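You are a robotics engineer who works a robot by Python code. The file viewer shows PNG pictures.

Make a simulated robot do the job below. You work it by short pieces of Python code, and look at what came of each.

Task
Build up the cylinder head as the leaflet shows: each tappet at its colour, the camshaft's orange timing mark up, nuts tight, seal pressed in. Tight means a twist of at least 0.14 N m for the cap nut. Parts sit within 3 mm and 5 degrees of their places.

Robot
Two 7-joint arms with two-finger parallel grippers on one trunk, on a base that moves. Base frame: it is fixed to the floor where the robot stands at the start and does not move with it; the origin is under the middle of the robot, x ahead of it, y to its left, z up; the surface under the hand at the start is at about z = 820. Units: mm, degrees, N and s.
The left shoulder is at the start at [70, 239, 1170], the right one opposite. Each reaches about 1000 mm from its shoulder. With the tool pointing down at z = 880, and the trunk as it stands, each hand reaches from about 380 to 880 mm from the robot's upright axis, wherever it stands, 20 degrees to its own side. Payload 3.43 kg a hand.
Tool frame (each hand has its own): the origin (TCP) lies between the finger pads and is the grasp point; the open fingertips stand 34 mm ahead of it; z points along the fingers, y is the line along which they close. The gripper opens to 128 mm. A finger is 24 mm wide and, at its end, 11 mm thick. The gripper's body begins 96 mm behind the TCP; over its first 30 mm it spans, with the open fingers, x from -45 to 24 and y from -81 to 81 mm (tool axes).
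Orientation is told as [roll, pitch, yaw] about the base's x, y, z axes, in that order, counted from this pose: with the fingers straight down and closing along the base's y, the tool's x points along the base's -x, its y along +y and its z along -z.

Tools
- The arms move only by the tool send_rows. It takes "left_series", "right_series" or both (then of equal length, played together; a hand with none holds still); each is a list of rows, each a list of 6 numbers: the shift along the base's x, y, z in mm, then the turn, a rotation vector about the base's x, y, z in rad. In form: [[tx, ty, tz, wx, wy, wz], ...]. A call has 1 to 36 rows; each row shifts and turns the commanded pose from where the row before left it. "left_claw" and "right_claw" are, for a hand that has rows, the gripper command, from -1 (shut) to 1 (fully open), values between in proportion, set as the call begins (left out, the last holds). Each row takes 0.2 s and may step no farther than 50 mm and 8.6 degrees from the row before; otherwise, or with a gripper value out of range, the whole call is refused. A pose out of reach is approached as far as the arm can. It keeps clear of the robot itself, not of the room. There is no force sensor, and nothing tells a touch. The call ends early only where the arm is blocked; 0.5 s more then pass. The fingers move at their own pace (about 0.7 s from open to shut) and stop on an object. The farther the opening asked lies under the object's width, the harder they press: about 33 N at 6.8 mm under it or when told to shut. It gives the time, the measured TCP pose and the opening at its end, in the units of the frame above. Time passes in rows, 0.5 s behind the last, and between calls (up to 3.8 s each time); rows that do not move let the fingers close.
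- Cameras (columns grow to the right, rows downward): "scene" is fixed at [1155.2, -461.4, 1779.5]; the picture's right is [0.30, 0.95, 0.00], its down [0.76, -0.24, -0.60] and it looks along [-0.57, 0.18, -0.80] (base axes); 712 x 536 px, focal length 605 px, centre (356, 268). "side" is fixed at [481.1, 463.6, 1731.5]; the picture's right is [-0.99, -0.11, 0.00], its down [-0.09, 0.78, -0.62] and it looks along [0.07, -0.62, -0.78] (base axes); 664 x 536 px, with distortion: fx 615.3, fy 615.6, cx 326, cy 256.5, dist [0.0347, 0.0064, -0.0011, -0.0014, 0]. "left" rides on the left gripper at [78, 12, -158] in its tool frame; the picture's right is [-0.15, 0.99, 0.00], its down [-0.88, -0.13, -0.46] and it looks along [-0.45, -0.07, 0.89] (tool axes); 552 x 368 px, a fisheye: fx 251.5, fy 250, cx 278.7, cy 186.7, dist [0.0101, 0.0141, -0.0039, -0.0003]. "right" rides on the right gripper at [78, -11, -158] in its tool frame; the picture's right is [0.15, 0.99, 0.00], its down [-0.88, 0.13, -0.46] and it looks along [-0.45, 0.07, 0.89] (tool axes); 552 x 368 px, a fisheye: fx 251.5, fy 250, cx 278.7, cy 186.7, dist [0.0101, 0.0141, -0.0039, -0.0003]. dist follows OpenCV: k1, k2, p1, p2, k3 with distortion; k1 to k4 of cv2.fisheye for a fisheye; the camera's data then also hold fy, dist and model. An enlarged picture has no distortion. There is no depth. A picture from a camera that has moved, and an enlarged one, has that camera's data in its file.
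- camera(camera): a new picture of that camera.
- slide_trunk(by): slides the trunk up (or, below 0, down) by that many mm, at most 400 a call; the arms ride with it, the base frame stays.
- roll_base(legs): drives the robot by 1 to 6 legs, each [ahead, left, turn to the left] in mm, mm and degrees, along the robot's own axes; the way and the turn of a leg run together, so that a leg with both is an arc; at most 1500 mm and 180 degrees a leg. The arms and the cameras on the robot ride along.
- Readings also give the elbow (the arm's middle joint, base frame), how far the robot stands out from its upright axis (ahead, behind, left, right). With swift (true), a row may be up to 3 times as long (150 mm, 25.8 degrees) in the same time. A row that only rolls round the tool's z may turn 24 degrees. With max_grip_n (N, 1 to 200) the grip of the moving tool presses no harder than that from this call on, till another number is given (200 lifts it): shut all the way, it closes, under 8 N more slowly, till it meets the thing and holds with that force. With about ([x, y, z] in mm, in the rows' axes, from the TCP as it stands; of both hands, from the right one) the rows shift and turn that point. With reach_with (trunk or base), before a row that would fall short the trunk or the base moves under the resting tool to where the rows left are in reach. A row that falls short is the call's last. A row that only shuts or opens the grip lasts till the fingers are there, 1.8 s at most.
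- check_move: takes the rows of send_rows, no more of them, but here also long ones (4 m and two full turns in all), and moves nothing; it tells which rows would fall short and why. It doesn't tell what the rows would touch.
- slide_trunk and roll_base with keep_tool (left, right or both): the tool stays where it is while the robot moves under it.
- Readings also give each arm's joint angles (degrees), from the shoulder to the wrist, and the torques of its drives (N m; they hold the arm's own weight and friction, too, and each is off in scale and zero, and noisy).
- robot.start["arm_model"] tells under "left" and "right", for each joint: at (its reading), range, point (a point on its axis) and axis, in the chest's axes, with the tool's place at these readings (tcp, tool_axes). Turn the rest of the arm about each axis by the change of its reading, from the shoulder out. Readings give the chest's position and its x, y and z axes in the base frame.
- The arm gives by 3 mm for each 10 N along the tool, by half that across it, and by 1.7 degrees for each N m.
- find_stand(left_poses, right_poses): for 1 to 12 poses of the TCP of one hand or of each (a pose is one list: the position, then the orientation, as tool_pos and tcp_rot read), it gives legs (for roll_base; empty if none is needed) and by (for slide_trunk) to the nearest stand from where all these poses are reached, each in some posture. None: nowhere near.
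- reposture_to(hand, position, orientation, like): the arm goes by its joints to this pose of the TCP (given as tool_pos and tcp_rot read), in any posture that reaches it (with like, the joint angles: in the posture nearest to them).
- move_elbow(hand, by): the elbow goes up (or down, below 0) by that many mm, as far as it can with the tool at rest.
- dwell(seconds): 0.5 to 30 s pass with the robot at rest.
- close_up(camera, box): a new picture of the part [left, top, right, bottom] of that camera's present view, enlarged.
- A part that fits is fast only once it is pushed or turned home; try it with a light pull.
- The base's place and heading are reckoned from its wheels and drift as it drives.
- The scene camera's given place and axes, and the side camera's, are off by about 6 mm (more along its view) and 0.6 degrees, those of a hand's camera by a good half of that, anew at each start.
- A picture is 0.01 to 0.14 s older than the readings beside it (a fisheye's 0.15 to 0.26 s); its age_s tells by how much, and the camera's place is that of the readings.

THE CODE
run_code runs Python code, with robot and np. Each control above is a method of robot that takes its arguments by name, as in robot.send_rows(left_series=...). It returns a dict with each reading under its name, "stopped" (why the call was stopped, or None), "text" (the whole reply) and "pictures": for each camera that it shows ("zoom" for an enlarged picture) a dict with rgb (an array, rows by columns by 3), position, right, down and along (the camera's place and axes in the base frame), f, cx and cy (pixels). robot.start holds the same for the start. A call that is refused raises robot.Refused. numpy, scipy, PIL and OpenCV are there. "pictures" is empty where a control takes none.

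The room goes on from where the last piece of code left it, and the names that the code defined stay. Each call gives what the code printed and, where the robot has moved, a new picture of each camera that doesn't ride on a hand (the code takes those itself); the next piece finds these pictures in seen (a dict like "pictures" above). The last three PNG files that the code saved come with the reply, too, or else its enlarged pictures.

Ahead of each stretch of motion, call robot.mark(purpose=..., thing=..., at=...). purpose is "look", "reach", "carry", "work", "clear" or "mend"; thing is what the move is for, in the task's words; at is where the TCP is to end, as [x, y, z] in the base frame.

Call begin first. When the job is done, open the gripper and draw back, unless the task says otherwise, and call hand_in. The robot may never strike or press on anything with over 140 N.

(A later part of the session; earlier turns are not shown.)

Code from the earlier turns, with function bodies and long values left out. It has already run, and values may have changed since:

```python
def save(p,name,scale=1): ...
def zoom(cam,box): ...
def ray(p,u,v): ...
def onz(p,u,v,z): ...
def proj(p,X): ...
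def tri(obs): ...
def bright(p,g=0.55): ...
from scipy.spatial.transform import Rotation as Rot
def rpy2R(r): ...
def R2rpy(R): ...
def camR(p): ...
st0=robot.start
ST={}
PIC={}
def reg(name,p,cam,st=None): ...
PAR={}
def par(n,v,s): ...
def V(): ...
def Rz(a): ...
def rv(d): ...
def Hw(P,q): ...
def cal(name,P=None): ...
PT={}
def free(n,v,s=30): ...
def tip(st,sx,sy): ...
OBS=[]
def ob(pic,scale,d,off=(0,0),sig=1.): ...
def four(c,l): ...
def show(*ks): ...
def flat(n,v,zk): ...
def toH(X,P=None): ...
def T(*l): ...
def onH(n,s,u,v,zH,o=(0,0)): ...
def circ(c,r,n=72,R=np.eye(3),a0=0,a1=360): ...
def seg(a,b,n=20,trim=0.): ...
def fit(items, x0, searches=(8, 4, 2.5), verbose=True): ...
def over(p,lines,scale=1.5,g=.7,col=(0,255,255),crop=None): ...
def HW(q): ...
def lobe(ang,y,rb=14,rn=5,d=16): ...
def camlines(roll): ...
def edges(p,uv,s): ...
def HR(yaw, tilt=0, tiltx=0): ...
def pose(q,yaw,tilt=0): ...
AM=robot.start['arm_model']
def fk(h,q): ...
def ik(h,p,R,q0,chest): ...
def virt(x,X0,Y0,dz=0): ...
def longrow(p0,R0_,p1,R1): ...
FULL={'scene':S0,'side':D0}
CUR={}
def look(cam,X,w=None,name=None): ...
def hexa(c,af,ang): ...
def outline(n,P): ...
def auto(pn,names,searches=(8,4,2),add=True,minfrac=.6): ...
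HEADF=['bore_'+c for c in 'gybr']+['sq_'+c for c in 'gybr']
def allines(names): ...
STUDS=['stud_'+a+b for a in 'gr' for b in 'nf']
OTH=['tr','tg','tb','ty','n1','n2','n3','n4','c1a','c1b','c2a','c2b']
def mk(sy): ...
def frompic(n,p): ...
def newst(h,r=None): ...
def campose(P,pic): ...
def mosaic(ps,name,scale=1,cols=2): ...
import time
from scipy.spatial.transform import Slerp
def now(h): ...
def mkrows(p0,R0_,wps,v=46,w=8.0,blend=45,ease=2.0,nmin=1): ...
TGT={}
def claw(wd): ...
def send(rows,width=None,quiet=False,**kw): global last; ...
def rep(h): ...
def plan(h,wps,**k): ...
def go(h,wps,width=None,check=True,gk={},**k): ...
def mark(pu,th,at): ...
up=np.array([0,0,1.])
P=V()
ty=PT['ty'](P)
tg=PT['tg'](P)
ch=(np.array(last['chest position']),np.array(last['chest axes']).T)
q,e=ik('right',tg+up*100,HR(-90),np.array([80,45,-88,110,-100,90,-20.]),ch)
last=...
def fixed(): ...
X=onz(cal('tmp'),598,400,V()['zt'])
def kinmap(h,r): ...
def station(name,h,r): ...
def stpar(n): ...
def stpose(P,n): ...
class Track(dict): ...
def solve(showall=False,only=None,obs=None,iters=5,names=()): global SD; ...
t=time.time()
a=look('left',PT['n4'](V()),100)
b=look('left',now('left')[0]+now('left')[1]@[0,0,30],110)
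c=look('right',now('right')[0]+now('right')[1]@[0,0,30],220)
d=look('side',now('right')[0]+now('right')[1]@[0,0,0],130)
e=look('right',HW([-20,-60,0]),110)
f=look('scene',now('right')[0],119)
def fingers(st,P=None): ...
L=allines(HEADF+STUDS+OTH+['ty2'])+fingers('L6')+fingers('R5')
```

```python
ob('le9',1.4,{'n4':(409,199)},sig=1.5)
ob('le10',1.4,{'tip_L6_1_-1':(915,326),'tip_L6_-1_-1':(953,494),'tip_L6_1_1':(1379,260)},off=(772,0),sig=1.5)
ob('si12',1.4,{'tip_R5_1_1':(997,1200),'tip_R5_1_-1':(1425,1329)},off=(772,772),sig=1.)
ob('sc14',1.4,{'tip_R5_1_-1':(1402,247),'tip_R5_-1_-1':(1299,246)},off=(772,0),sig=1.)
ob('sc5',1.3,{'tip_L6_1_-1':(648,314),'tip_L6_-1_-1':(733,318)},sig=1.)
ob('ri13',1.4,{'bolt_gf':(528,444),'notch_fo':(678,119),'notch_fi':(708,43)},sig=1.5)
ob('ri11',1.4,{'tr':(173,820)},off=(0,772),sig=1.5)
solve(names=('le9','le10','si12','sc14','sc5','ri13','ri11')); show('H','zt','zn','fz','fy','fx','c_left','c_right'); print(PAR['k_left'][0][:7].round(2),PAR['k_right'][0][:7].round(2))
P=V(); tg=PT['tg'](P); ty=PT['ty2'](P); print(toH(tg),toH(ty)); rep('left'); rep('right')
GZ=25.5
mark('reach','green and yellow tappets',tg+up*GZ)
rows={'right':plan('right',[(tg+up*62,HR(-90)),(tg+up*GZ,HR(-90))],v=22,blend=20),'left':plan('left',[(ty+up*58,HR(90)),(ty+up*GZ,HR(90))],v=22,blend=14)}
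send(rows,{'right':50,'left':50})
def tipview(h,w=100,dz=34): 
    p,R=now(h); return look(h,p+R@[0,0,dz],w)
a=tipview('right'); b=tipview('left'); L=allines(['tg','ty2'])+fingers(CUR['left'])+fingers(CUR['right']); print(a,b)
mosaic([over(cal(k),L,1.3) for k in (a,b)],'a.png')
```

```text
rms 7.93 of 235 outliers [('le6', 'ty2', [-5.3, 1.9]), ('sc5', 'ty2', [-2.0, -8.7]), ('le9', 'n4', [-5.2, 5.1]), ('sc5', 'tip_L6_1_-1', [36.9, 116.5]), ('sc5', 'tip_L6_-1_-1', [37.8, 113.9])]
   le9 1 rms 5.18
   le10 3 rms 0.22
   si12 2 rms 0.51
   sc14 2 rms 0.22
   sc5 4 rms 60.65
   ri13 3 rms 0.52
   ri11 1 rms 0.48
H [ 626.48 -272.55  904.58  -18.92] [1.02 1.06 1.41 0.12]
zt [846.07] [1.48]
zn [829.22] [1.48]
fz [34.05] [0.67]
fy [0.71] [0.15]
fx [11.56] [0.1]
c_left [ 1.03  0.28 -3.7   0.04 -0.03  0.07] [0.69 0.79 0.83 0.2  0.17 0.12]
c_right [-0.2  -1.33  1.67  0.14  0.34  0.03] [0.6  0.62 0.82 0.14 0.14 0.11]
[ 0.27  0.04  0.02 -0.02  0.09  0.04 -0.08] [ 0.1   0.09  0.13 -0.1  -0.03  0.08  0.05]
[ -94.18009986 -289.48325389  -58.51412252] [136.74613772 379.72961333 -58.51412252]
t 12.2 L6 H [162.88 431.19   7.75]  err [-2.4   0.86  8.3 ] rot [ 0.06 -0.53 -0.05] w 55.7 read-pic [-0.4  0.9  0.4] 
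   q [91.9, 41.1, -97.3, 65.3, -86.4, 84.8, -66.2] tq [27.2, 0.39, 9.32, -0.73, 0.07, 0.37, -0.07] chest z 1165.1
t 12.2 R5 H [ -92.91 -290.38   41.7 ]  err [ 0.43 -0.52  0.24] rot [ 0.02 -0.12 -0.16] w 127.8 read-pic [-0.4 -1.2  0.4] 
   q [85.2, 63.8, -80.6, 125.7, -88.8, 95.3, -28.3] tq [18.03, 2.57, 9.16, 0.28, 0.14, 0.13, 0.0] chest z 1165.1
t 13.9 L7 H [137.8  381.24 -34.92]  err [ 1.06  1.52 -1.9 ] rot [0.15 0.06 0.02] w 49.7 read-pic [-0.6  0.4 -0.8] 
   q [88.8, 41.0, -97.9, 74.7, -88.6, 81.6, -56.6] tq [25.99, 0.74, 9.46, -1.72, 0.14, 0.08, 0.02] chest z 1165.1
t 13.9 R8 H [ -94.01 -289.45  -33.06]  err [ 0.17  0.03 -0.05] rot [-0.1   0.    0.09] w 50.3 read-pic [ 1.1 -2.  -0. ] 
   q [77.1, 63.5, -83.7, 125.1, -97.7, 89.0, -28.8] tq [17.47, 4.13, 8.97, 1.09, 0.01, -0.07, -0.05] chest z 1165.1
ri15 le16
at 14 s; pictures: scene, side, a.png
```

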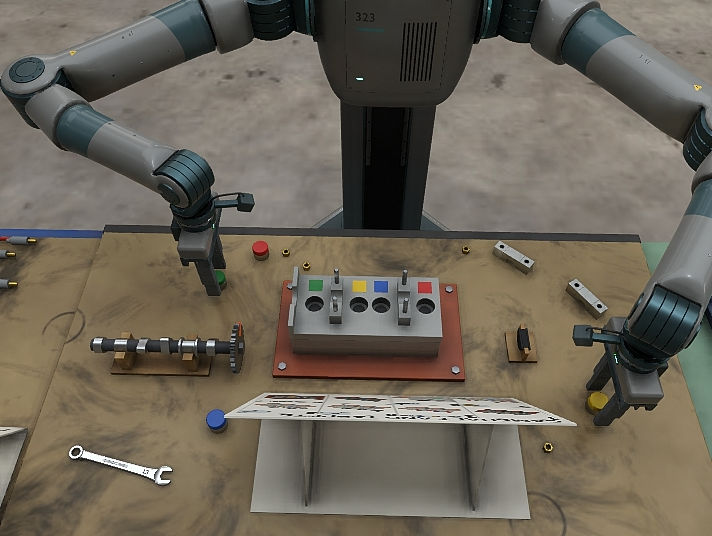

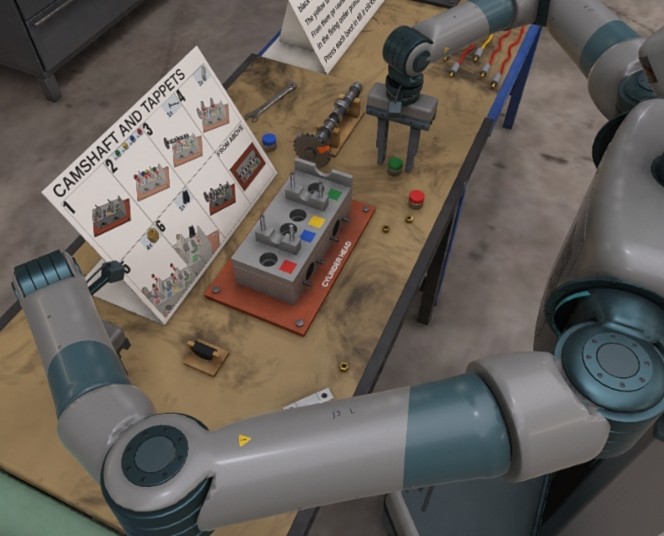

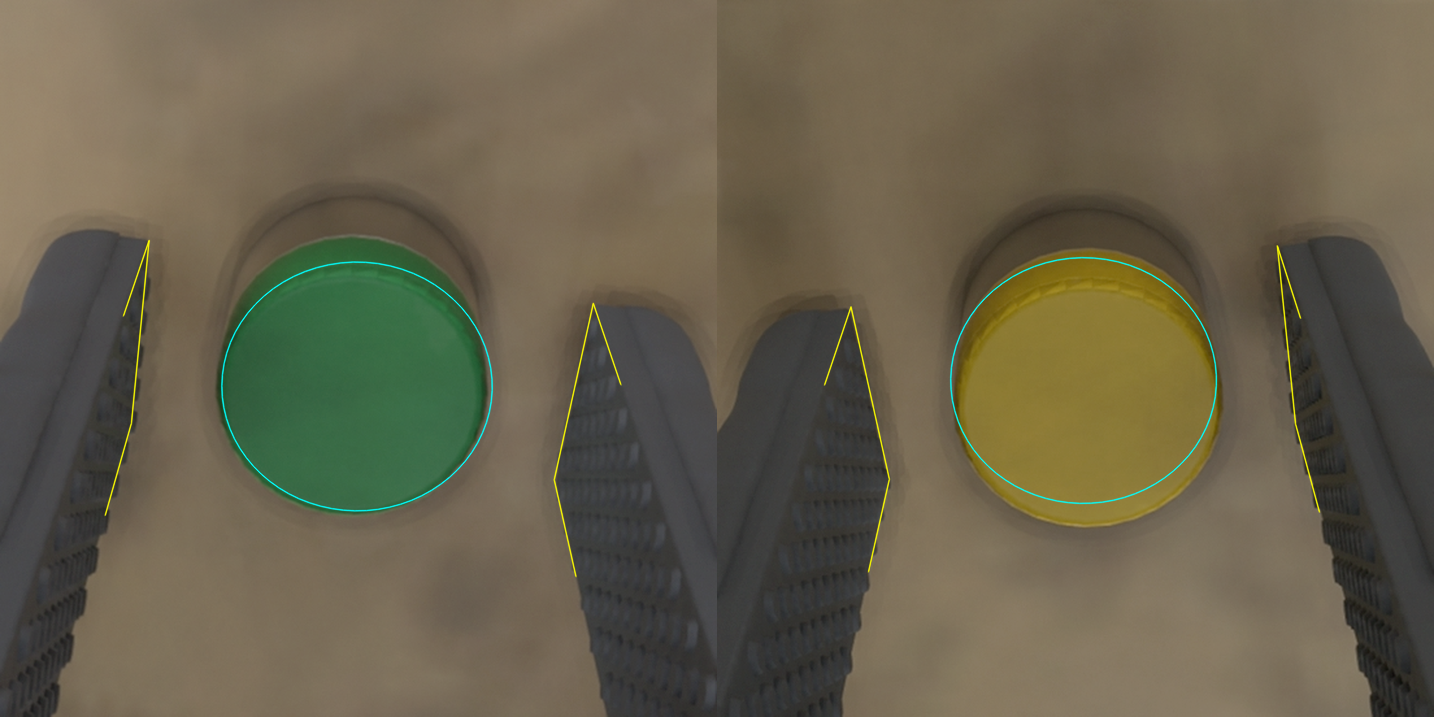

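```python
for i,o in enumerate(OBS):
    if o[0]=='sc5' and o[1].startswith('tip'): OBS[i]=(o[0],o[1][:-2]+'1',*o[2:])
solve(iters=8)
def tapfit(pn,c0,fixz=True):
    p=cal(pn); o=p['position']; az=np.degrees(np.arctan2(o[1]-c0[1],o[0]-c0[0]))
    f=lambda x:[circ([x[0],x[1],c0[2]-.7],15.4,60,a0=az+180-85,a1=az+180+85),circ([x[0],x[1],c0[2]-10],15.55,50,a0=az-60,a1=az+60)]
    x=fit([(p,f)],c0[:2],(14,6,3)); return np.r_[x,c0[2]],f(x)
P=V(); X1,l1=tapfit('ri15',PT['tg'](P)); X2,l2=tapfit('le16',PT['ty2'](P))
print(toH(X1)-toH(PT['tg'](P)),toH(X2)-toH(PT['ty2'](P)))
OBS.append(('ri15','tg',*proj(cal('ri15'),X1)[0],1.)); OBS.append(('le16','ty2',*proj(cal('le16'),X2)[0],1.))
fixed(); c=look('scene',X2); d=look('side',X1)
solve(); P=V(); show('H','zt')
for h,n in(('right','tg'),('left','ty2')):
    p,R=now(h); print(h,'tappet top in tool',(R.T@(PT[n](P)-p)).round(2),'tilt',R2rpy(Rz(-P['H'][3])@R).round(2))
L=allines(['tg','ty2'])+fingers(CUR['left'])+fingers(CUR['right']); print(c,d)
mosaic([over(cal(k),L,1.3) for k in ('ri15','le16',c,d)],'a.png')
```

```text
rms 0.36 of 235 outliers []
  fit [ 443.03 -515.67] n 110 med 1.03
  fit [877.41  40.81] n 110 med 0.33
[-0.09075502 -0.20204376  0.        ] [0.71859115 1.29595968 0.        ]
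rms 0.37 of 237 outliers []
H [ 623.71 -272.81  906.03  -18.65] [0.95 1.03 1.36 0.11]
zt [848.02] [1.43]
right tappet top in tool [-0.19 -0.5  24.33] tilt [ -0.    -0.1  -90.01]
left tappet top in tool [ 1.28  1.56 17.88] tilt [ 3.500e-01 -7.000e-02  8.976e+01]
sc17 si18
at 14 s; pictures: a.png
```

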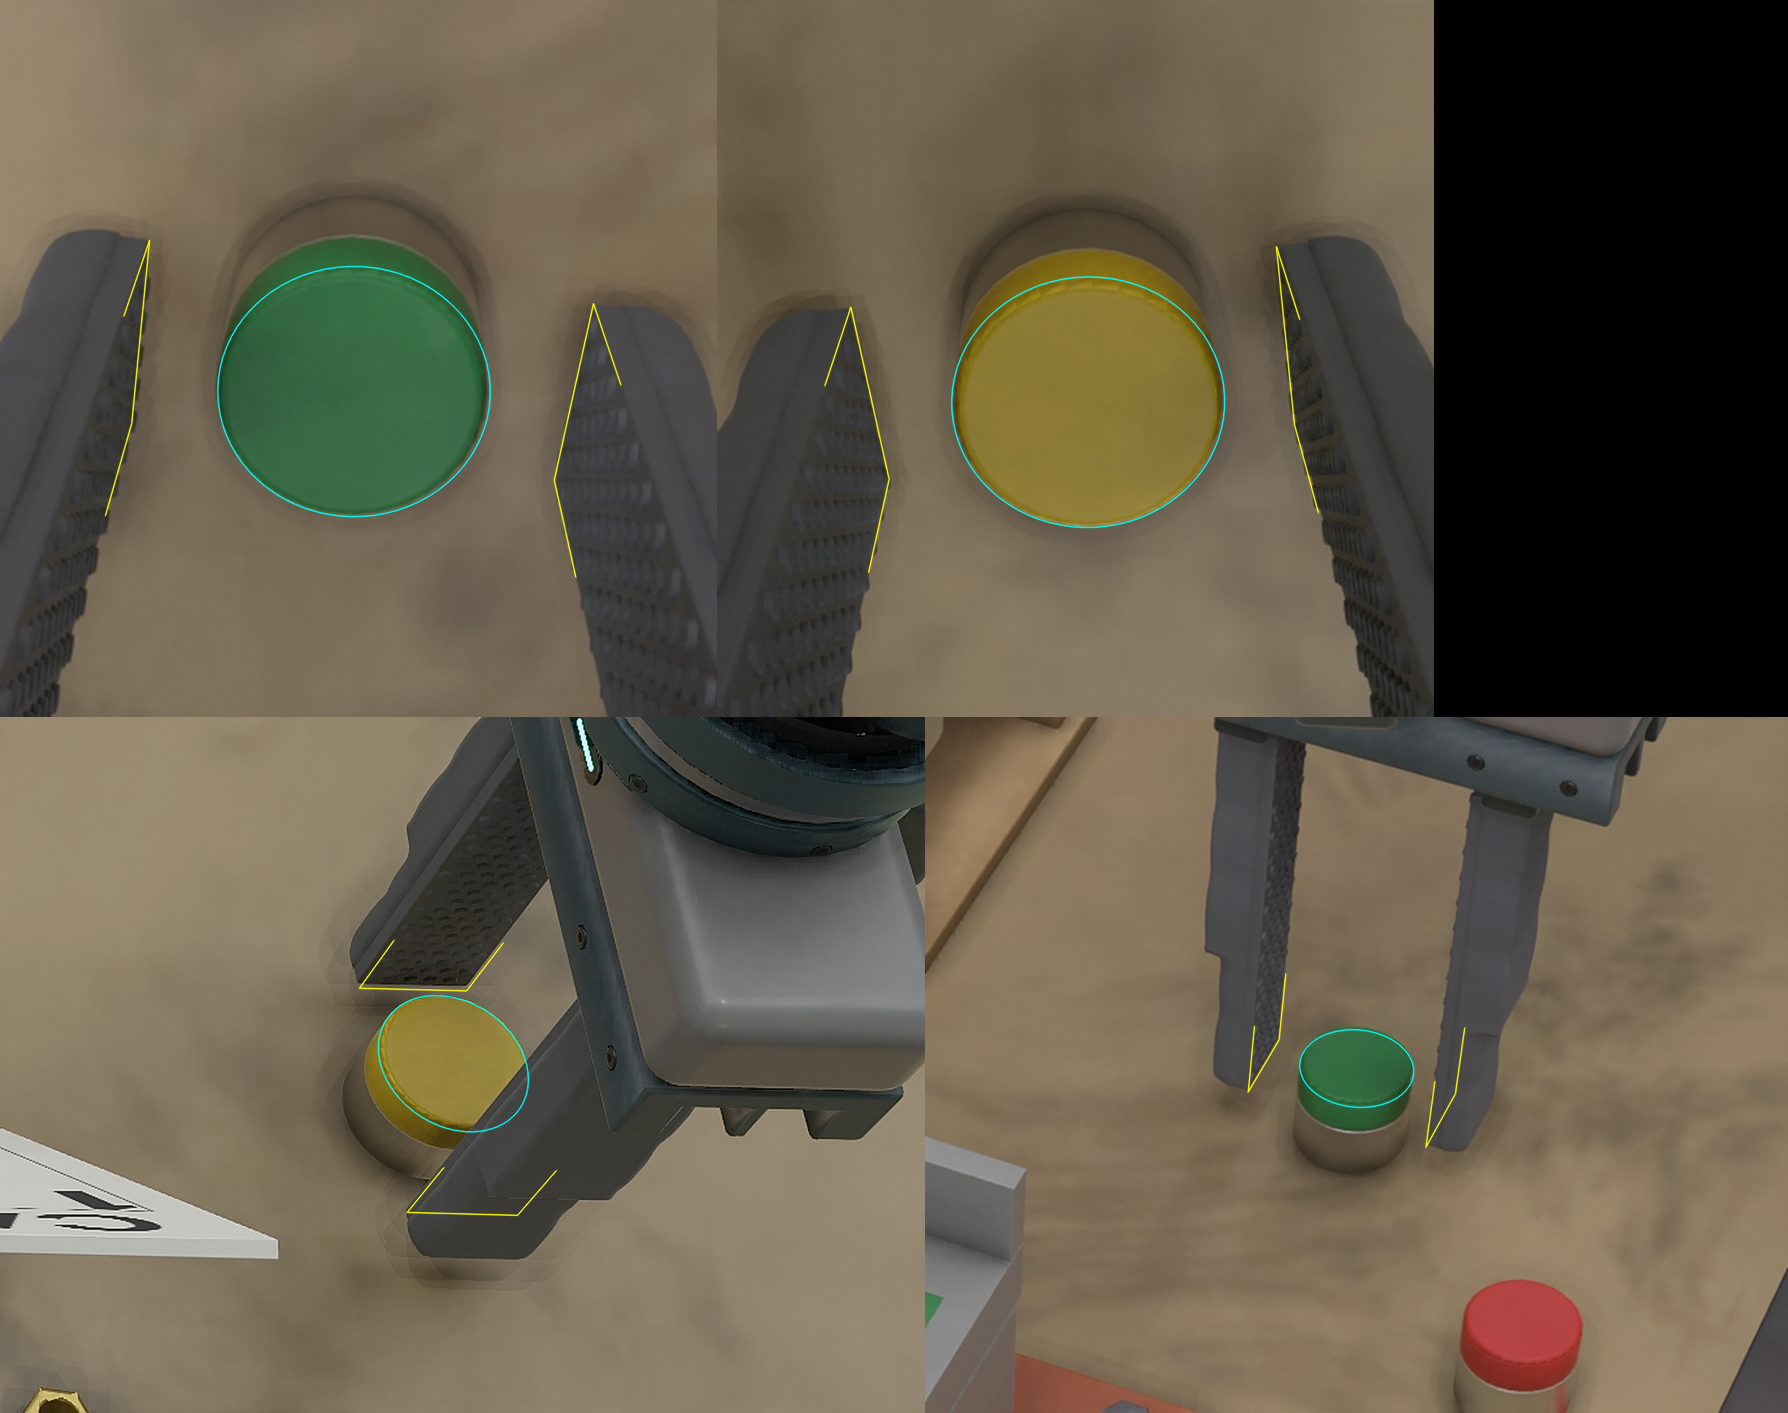

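```python
def tips(st):
    for sx in (1,-1):
        for sy in (1,-1): PT['tip_%s_%d_%d'%(st,sx,sy)]=tip(st,sx,sy)
tips('L7');tips('R8')
ob('sc17',1.3,{'tip_L7_1_1':(358,984),'tip_L7_-1_1':(465,986)},off=(0,717)); ob('si18',1.3,{'tip_R8_1_1':(1248,1089),'tip_R8_1_-1':(1426,1146)},off=(925,717))
solve(); P=V(); ty=PT['ty2'](P); tg=PT['tg'](P)
for h,n in(('right','tg'),('left','ty2')):
    p,R=now(h); print(h,'tappet top in tool',(R.T@(PT[n](P)-p)).round(2))
p,R=now('left'); d=ty+up*25-p; assert np.linalg.norm(d)<11
mark('reach','green and yellow tappets',tg+up*25)
send({'left':plan('left',[(ty+up*25,HR(90))],v=5,ease=1),'right':[[0.]*6]*3},{'right':0})
send({'left':[[0.]*6]},{'left':0})
a=tipview('right'); b=tipview('left'); L=allines(['tg','ty2'])+fingers(CUR['left'])+fingers(CUR['right']); print(a,b)
mosaic([over(cal(k),L,1.3) for k in (a,b)],'a.png')
```

```text
rms 0.37 of 241 outliers []
right tappet top in tool [-0.39 -0.51 24.97]
left tappet top in tool [ 0.84  1.42 18.84]
t 14.9 L9 H [139.99 377.8  -34.78]  err [ 0.71  0.28 -1.62] rot [-0.1   0.37 -0.18] w 49.7 read-pic [0.2 1.7 0.3] 
   q [89.2, 41.3, -97.7, 75.2, -88.5, 82.1, -56.4] tq [26.73, 0.25, 9.81, -0.74, 0.17, 0.3, 0.15] chest z 1165.1
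t 14.9 R10 H [ -93.09 -287.92  -33.22]  err [-0.08  0.04  0.73] rot [-0.06  0.01  0.27] w 29.8 read-pic [ 1.1 -2.  -0.2] 
   q [77.1, 63.5, -83.6, 125.0, -97.6, 88.9, -28.9] tq [16.45, 5.08, 8.83, 1.22, 0.23, 0.09, 0.01] chest z 1165.1
t 15.8 L11 H [139.76 378.59 -34.49]  err [ 0.48  1.07 -1.34] rot [ 0.06  0.01 -0.15] w 29.5 read-pic [-0.2  0.5  0.4] 
   q [89.3, 41.5, -97.7, 75.7, -88.8, 81.8, -56.0] tq [26.17, 1.35, 9.62, -0.35, 0.14, 0.07, 0.1] chest z 1165.1
ri19 le20
at 16 s; pictures: scene, side, a.png
```

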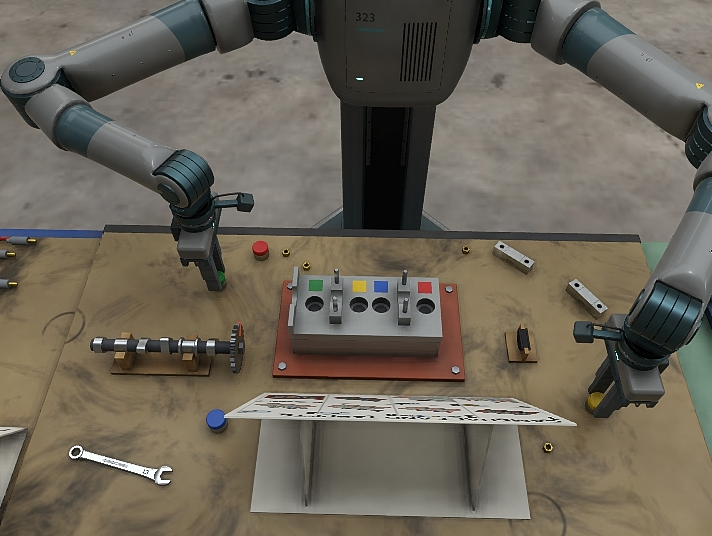

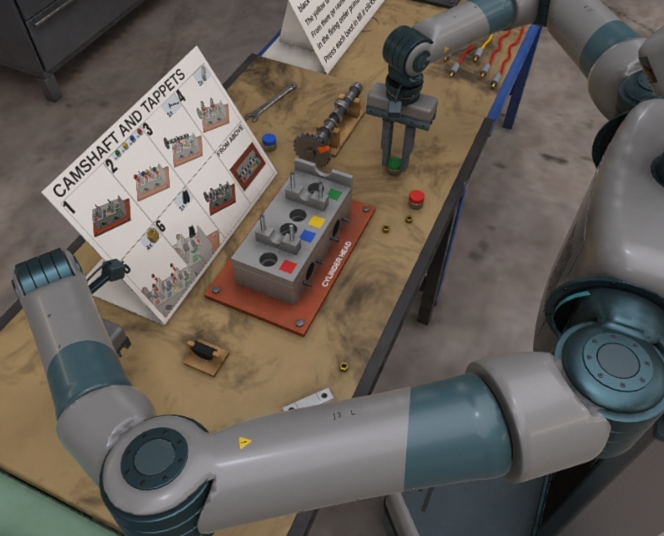

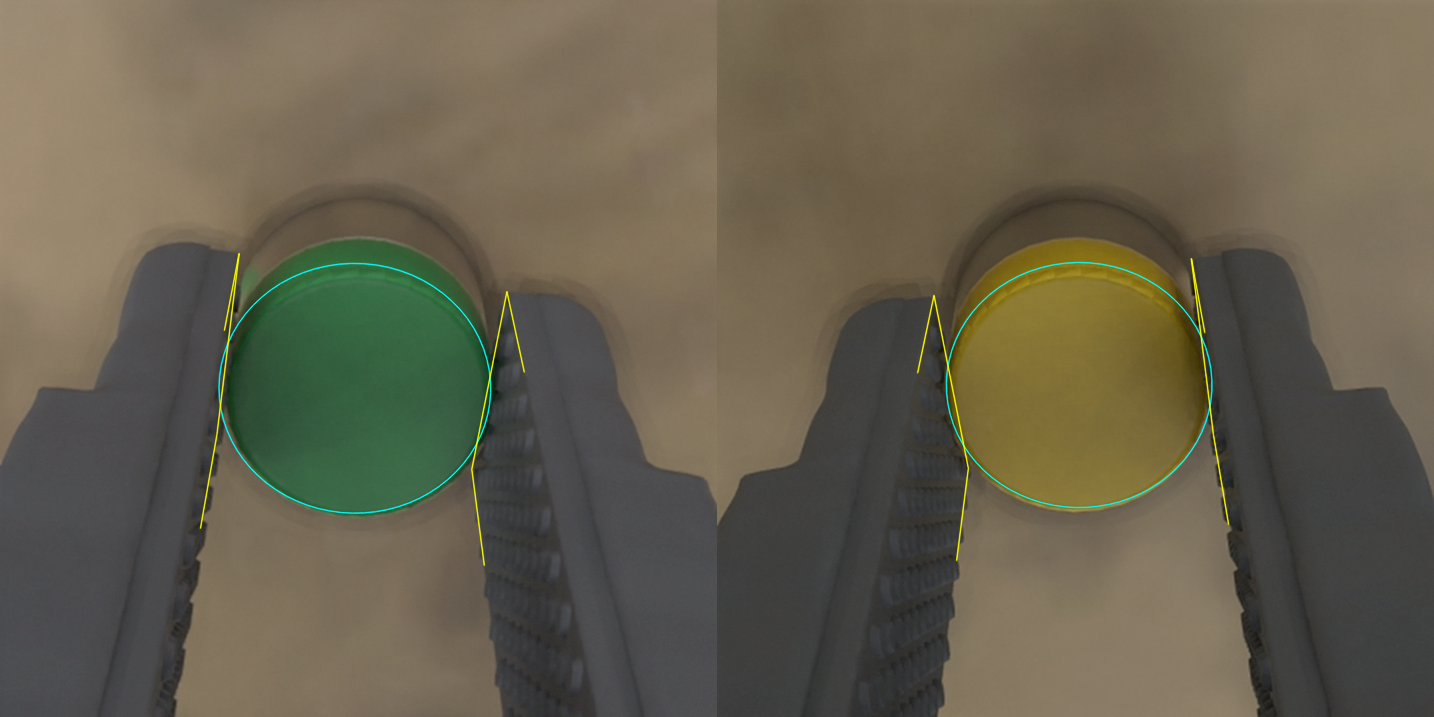

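```python
def go(h,wps,width=None,check=True,gk={},pad=0,**k):
    rows=plan(h,wps,**k)+[[0.]*6]*pad
    if check:
        c=robot.check_move(**{h+'_series':rows})
        if 'every row is in reach' not in c['text']: raise RuntimeError('NOT MOVED '+c['text'])
    return send({h:rows},None if width is None else {h:width},**gk)
mark('carry','green tappet',HW([0,-95.1,35]))
go('right',[(HW([-93,-288,30]),HR(-90),30),(HW([-55,-205,105]),None,50),(HW([0,-95.1,105]),None,30),(HW([0,-95.1,57]),None)],v=36,ease=2.5,pad=1)
```

```text
t 18.9 R14 H [  0.76 -94.19  60.65]  err [0.76 0.91 3.65] rot [ 0.07  0.04 -0.08] w 29.8 read-pic [ 0.7 -1.4 -0.3] 
   q [88.0, 33.4, -81.6, 107.9, -89.2, 97.3, -15.7] tq [25.6, 0.99, 9.33, 0.28, 0.03, -0.08, 0.02] chest z 1167.3
at 19 s; pictures: scene, side
```

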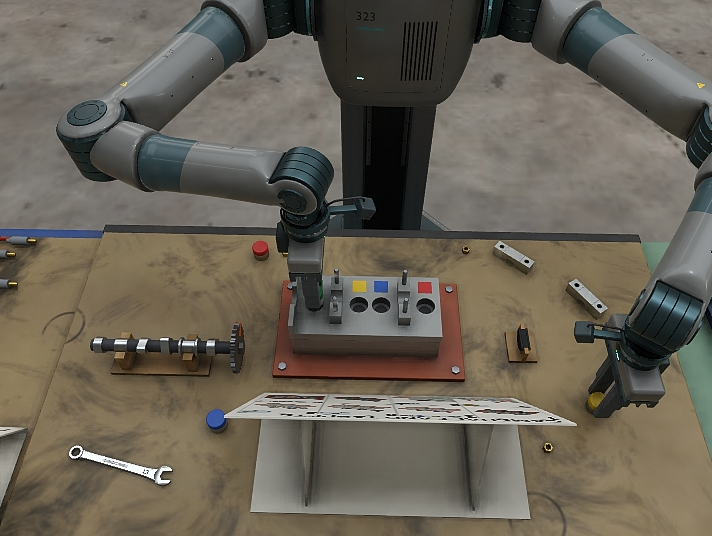

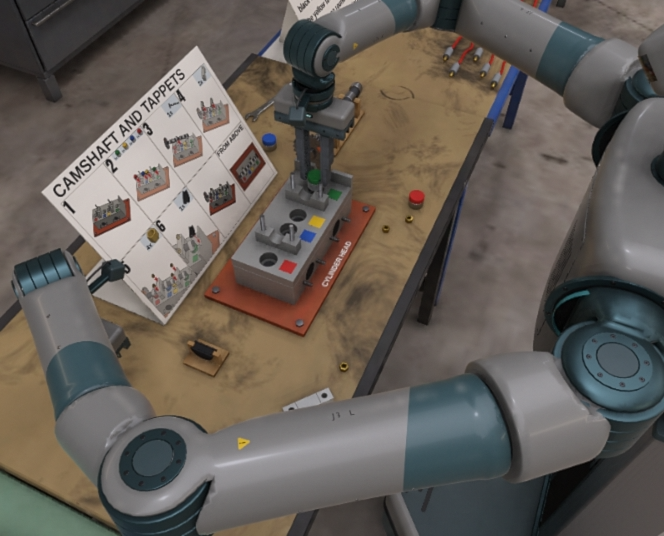

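```python
newst('right'); rep('right'); fixed()
a=look('right',HW([-5,-40,0]),230); b=tipview('right',100,45); c=look('scene',HW([0,-95,10])); d=look('side',HW([0,-95,10]))
def heldtap(st,c,P=None):
    o,R=stpose(P or V(),st); return [(circ(o+R@(np.array(c)+[0,0,dz]),15.3,R=R),(255,0,255)) for dz in(.7,10,25.5)]
L=allines(HEADF+STUDS)+fingers(CUR['right'])+heldtap(CUR['right'],[-.4,0,25]); print(a,b,c,d)
print(mosaic([over(cal(k),L,1.3) for k in (a,b,c,d)],'a.png'))
```

```text
t 18.9 R15 H [  0.76 -94.19  60.65]  err [0.76 0.91 3.65] rot [ 0.07  0.04 -0.08] w 29.8 read-pic [ 0.7 -1.4 -0.3] 
   q [88.0, 33.4, -81.6, 107.9, -89.2, 97.3, -15.7] tq [25.6, 0.99, 9.33, 0.28, 0.03, -0.08, 0.02] chest z 1167.3
ri21 ri22 sc23 si24
[(0, 0), (717, 0), (0, 717), (925, 717)]
at 19 s; pictures: a.png
```

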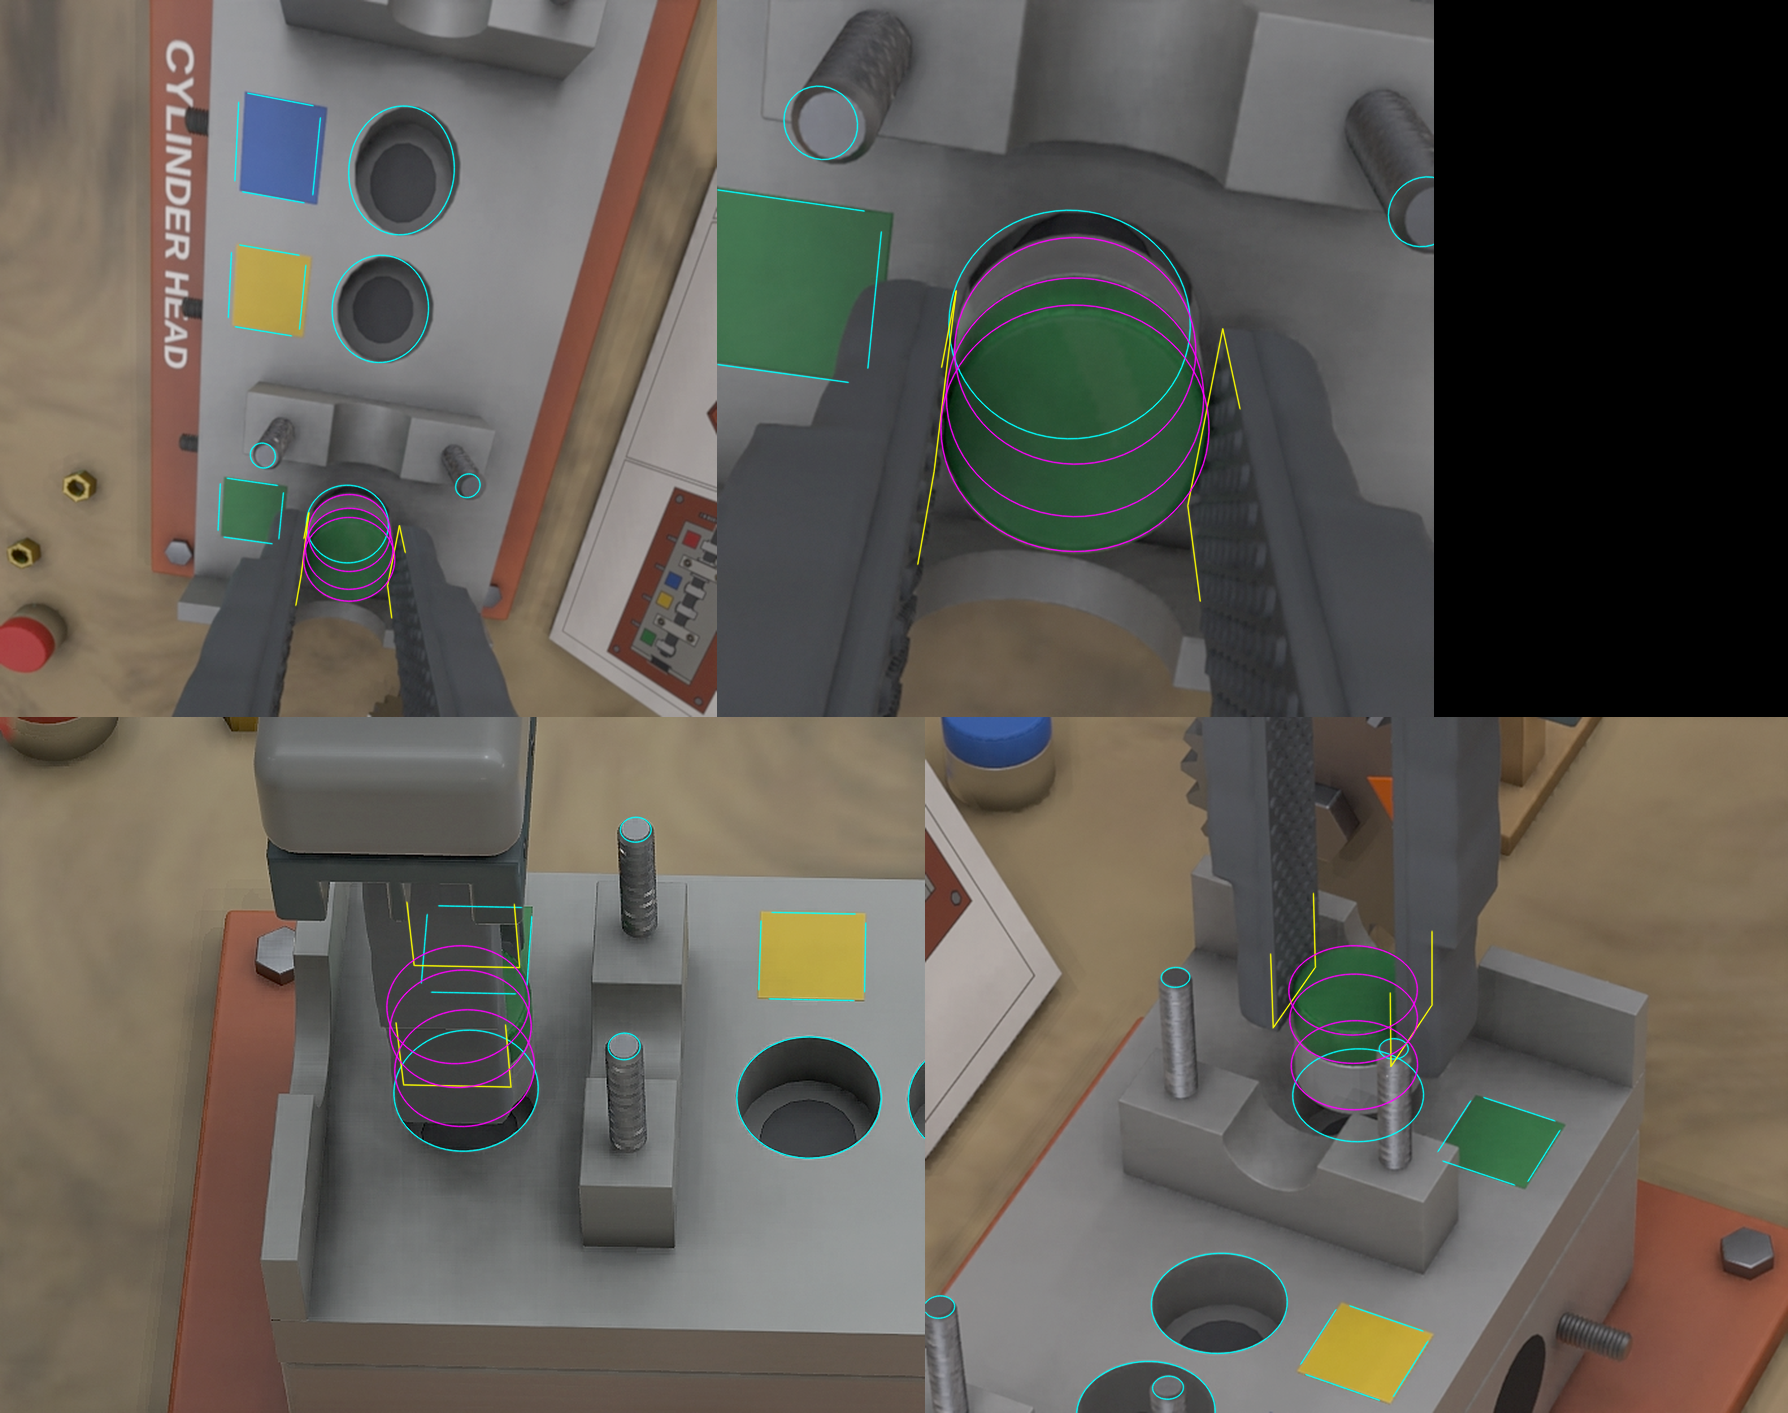

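```python
_outline=outline
def outline(n,P):
    if n.startswith('stud'): return [circ(PT[n](P),2.85,36)]
    return _outline(n,P)
auto('ri21',['bore_y','bore_b','sq_y','sq_b','sq_g'],(6,3,2)); auto('si24',['bore_y','sq_y','sq_g','stud_gn','stud_gf','stud_rn','stud_rf'],(3,2)); auto('sc23',['bore_y','sq_y','stud_gn','stud_gf'],(3,2))
ob('ri21',1.3,{'bolt_gn':(178,551),'n2':(77,487),'n1':(20,553)},sig=1.2); ob('ri22',1.3,{'stud_gn':(828,125)},off=(717,0),sig=1.)
tips('R15'); ob('si24',1.3,{'tip_R15_1_1':(1274,1029)},off=(925,717))
solve(names=('ri21','ri22','si24','sc23')); rep('right')
def tapcurves(p,st,x,top=True,r=None):
    o,R=stpose(V(),st); c=o+R@np.array([x[0],x[1],x[2]]); d=R.T@(p['position']-c); az=np.degrees(np.arctan2(d[1],d[0])); r=r or x[3]
    L=[circ(c+R@[0,0,10],r,50,R,az-50,az+50),circ(c+R@[0,0,25.4],r-.15,50,R,az-45,az+45)]
    if top: L.append(circ(c+R@[0,0,.6],r-.15,50,R,az+180-50,az+180+50))
    return L
def tapinhand(pics,st,x0):
    its=[(cal(n),lambda x,p=cal(n):tapcurves(p,st,x)) for n in pics]
    x=fit(its,x0,(6,3,2)); mosaic([over(p,f(x),1.3) for p,f in its],'b.png'); return x
x=tapinhand(['ri22','si24'],'R15',[-.4,0,25,15.3])
p,R=now('right'); print('bottom in H',toH(p+R@(x[:3]+[0,0,26])).round(2),'bore',toH(PT['bore_g'](V())).round(2))
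L=allines(HEADF+STUDS)+fingers(CUR['right'])
mosaic([over(cal(k),L,1.3) for k in ('ri21','ri22')],'a.png')
```

```text
ri21 bore_y(4.1,0.7|0.99) bore_b(4.9,0.8|1.00) sq_y(3.8,0.4|1.00) sq_b(4.5,0.4|1.00) sq_g(2.8,0.2|0.80)
si24 bore_y(0.3,0.7|1.00) sq_y(0.9,0.6|1.00) sq_g(1.1,0.9|0.91) stud_gn(-0.1,-0.7|0.53)! stud_gf(-0.5,-0.4|0.78) stud_rn(0.2,-1.1|0.75) stud_rf(-0.4,-1.0|0.58)!
sc23 bore_y(-0.0,0.4|1.00) sq_y(0.0,-0.2|0.94) stud_gn(0.1,-0.6|0.86) stud_gf(0.1,-0.2|0.89)
rms 0.42 of 260 outliers []
   ri21 8 rms 0.66
   ri22 1 rms 0.66
   si24 6 rms 0.84
   sc23 4 rms 0.27
t 18.9 R15 H [-1.000e-02 -9.393e+01  6.100e+01]  err [-0.45  1.28  4.03] rot [-0.01  0.32  0.1 ] w 29.8 read-pic [ 0.7 -1.4 -0.3] 
   q [88.0, 33.4, -81.6, 107.9, -89.2, 97.3, -15.7] tq [25.6, 0.99, 9.33, 0.28, 0.03, -0.08, 0.02] chest z 1167.3
  fit [-0.26  0.06 25.18 15.6 ] n 292 med 0.48
bottom in H [ -0.24 -94.19   9.82] bore [ -0.   -94.83   0.  ]
at 19 s; pictures: b.png, a.png
```

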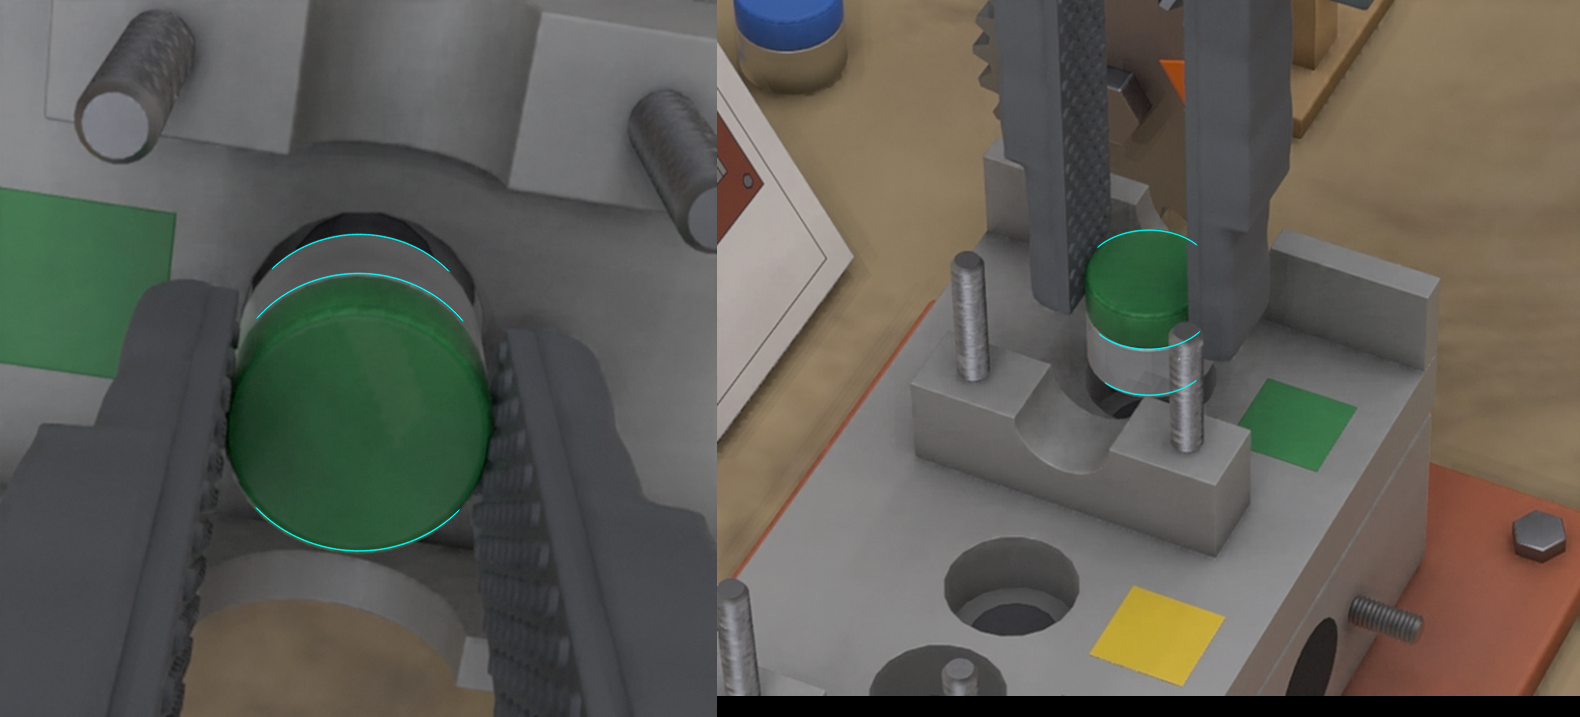

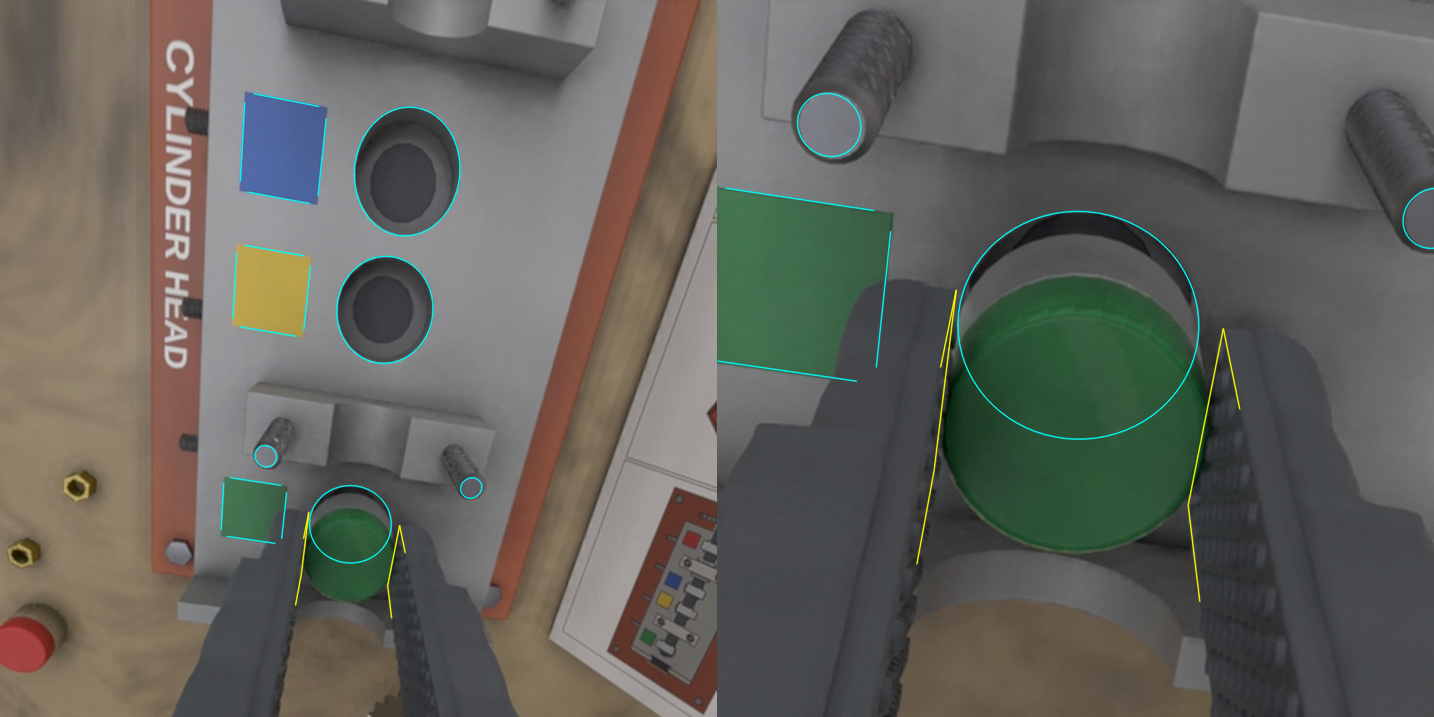

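```python
HELD={'right':x[:3]+[0,0,26]}
def tcpfor(h,X,R): return np.array(X)-R@HELD[h]
def heldat(h): 
    p,R=now(h); return toH(p+R@HELD[h])
bg=toH(PT['bore_g'](V()))
go('right',[(tcpfor('right',HW(bg+[0,0,1.5]),HR(-90)),HR(-90))],v=5,ease=1,pad=2)
print('model',heldat('right').round(2))
a=look('right',HW([-5,-40,0]),230); b=tipview('right',100,45)
auto(a,['bore_y','bore_b','sq_y','sq_b','sq_g'],(6,3,2)); auto(b,['stud_gn'],(6,3,2)); solve(names=(a,b)); print('seen',heldat('right').round(2),toH(PT['bore_g'](V())).round(2))
L=allines(HEADF+STUDS)
mosaic([over(cal(k),L,1.3) for k in (a,b)],'a.png')
```

```text
t 19.9 R17 H [  0.24 -93.82  51.07]  err [ 0.3   0.76 -1.61] rot [ 0.09 -0.32 -0.38] w 29.8 read-pic [ 1.1 -1.8 -0.7] 
   q [87.2, 33.8, -82.0, 108.4, -90.6, 96.5, -15.2] tq [23.39, 1.92, 8.09, 0.25, -0.01, 0.42, -0.09] chest z 1167.6
model [  0.58 -93.99  -0.11]
ri25 bore_y(2.7,-4.5|1.00) bore_b(3.0,-5.7|1.00) sq_y(2.0,-4.7|1.00) sq_b(2.2,-5.4|0.75) sq_g(1.5,-3.4|0.72)
ri26 stud_gn(3.7,-11.0|0.28)!
rms 0.42 of 265 outliers []
   ri25 5 rms 0.32
seen [-6.000e-02 -9.574e+01 -1.000e-01] [ -0.   -94.87   0.  ]
at 20 s; pictures: scene, side, a.png
```

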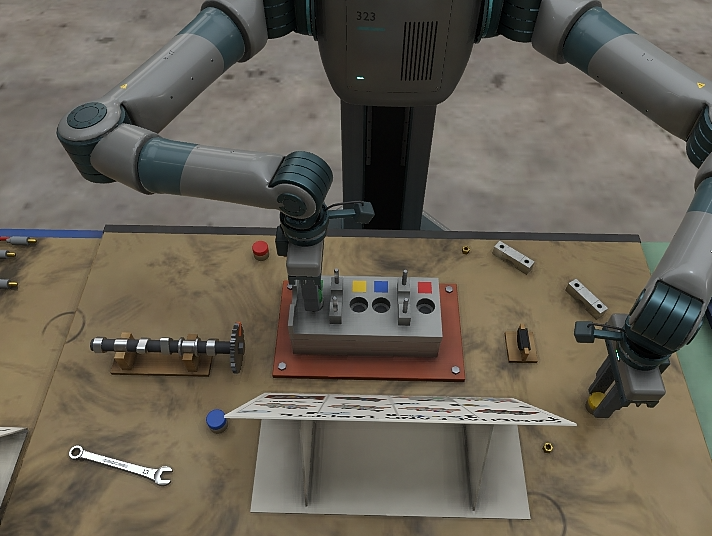

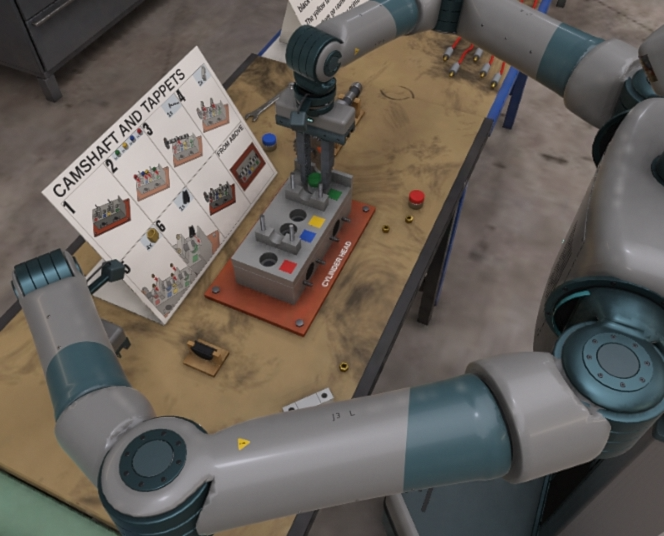

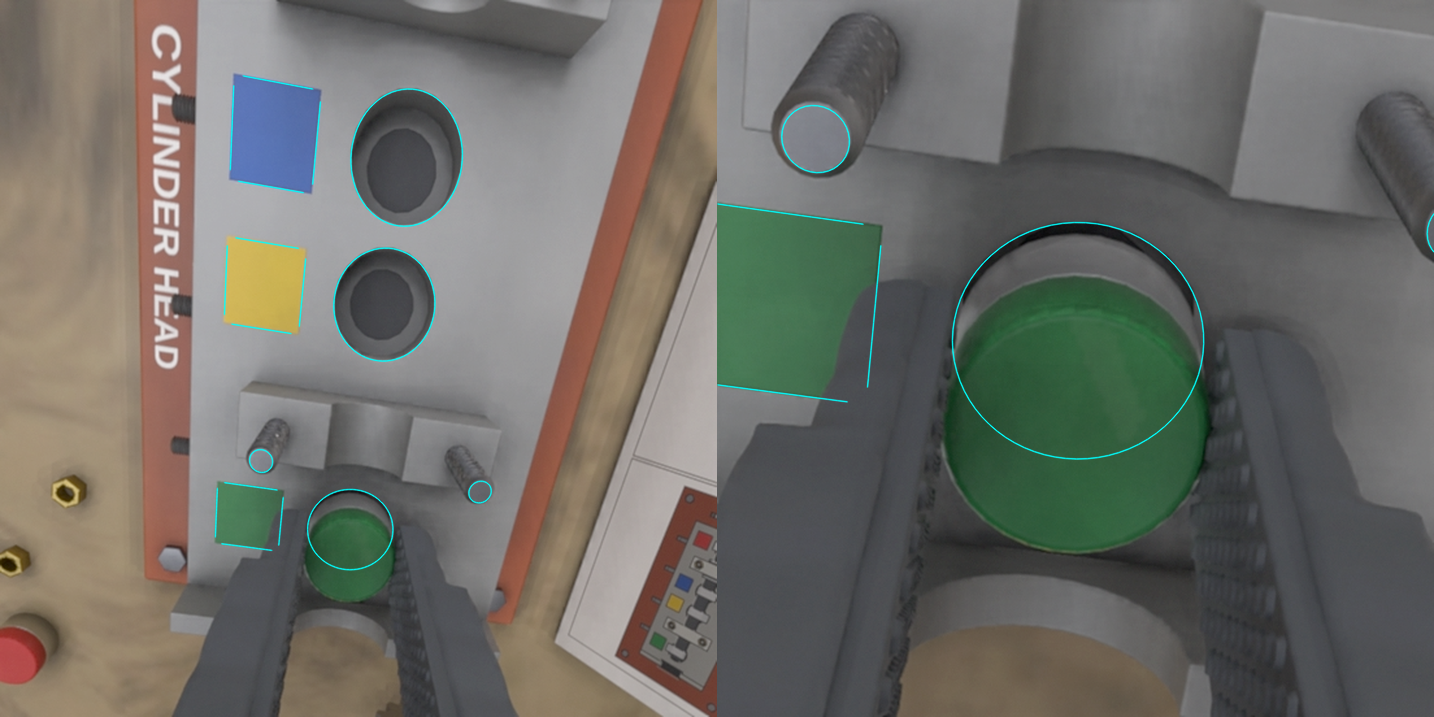

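```python
def dH(v): return Rz(V()['H'][3])@np.array(v,float)
def nudge(h,steps,width=None,pad=1,**k):
    rows=[[*map(float,dH(s[:3])),*map(float,np.radians(dH(s[3:6]) if len(s)>3 else np.zeros(3)))] for s in steps]+[[0.]*6]*pad
    p,R=now(h); tot=np.sum(rows,0); TGT[h]=(p+tot[:3],rv(np.degrees(tot[3:]))@R)
    return send({h:rows},None if width is None else {h:width},**k)
def stpar(n): 
    if 's_'+n not in PAR: par('s_'+n,np.zeros(6),[.8,.8,.8,.12,.12,.12])
for k in PAR:
    if k[:2]=='s_': PAR[k][2]=np.array([.8,.8,.8,.12,.12,.12])
nudge('right',[(0.05,.6,-.3),(0,.4,-1),(0,0,-2),(0,0,-2)],pad=2)
print('model',heldat('right').round(2))
a=look('right',HW([-5,-40,0]),230); b=tipview('right',100,45)
auto(a,['bore_y','bore_b','sq_y','sq_b','sq_g'],(9,4,2)); solve(); auto(b,['stud_gn'],(6,3,2)); solve(names=(a,b)); print('seen',heldat('right').round(2),toH(PT['bore_g'](V())).round(2))
L=allines(HEADF+STUDS)
mosaic([over(cal(k),L,1.) for k in (a,b)],'a.png')
```

```text
t 21.2 R19 H [ -0.84 -93.97  44.33]  err [-0.51  0.55 -1.46] rot [-0.18  0.12  0.05] w 29.8 read-pic [ 1.1 -1.  -0.2] 
   q [86.7, 33.5, -82.4, 108.5, -91.2, 96.3, -15.0] tq [25.26, 0.6, 9.66, 0.94, 0.23, -0.22, -0.07] chest z 1167.3
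model [ -0.63 -94.35  -6.85]
ri27 bore_y(-0.5,-0.8|1.00) bore_b(-0.8,-0.6|1.00) sq_y(-0.5,-0.5|1.00) sq_b(-0.7,-0.4|1.00) sq_g(-0.3,-0.7|0.77)
rms 0.40 of 270 outliers []
ri28 stud_gn(2.7,-1.6|0.50)!
rms 0.40 of 270 outliers []
   ri27 5 rms 0.12
seen [ -0.45 -94.61  -6.58] [  0.   -94.91   0.  ]
at 21 s; pictures: scene, side, a.png
```

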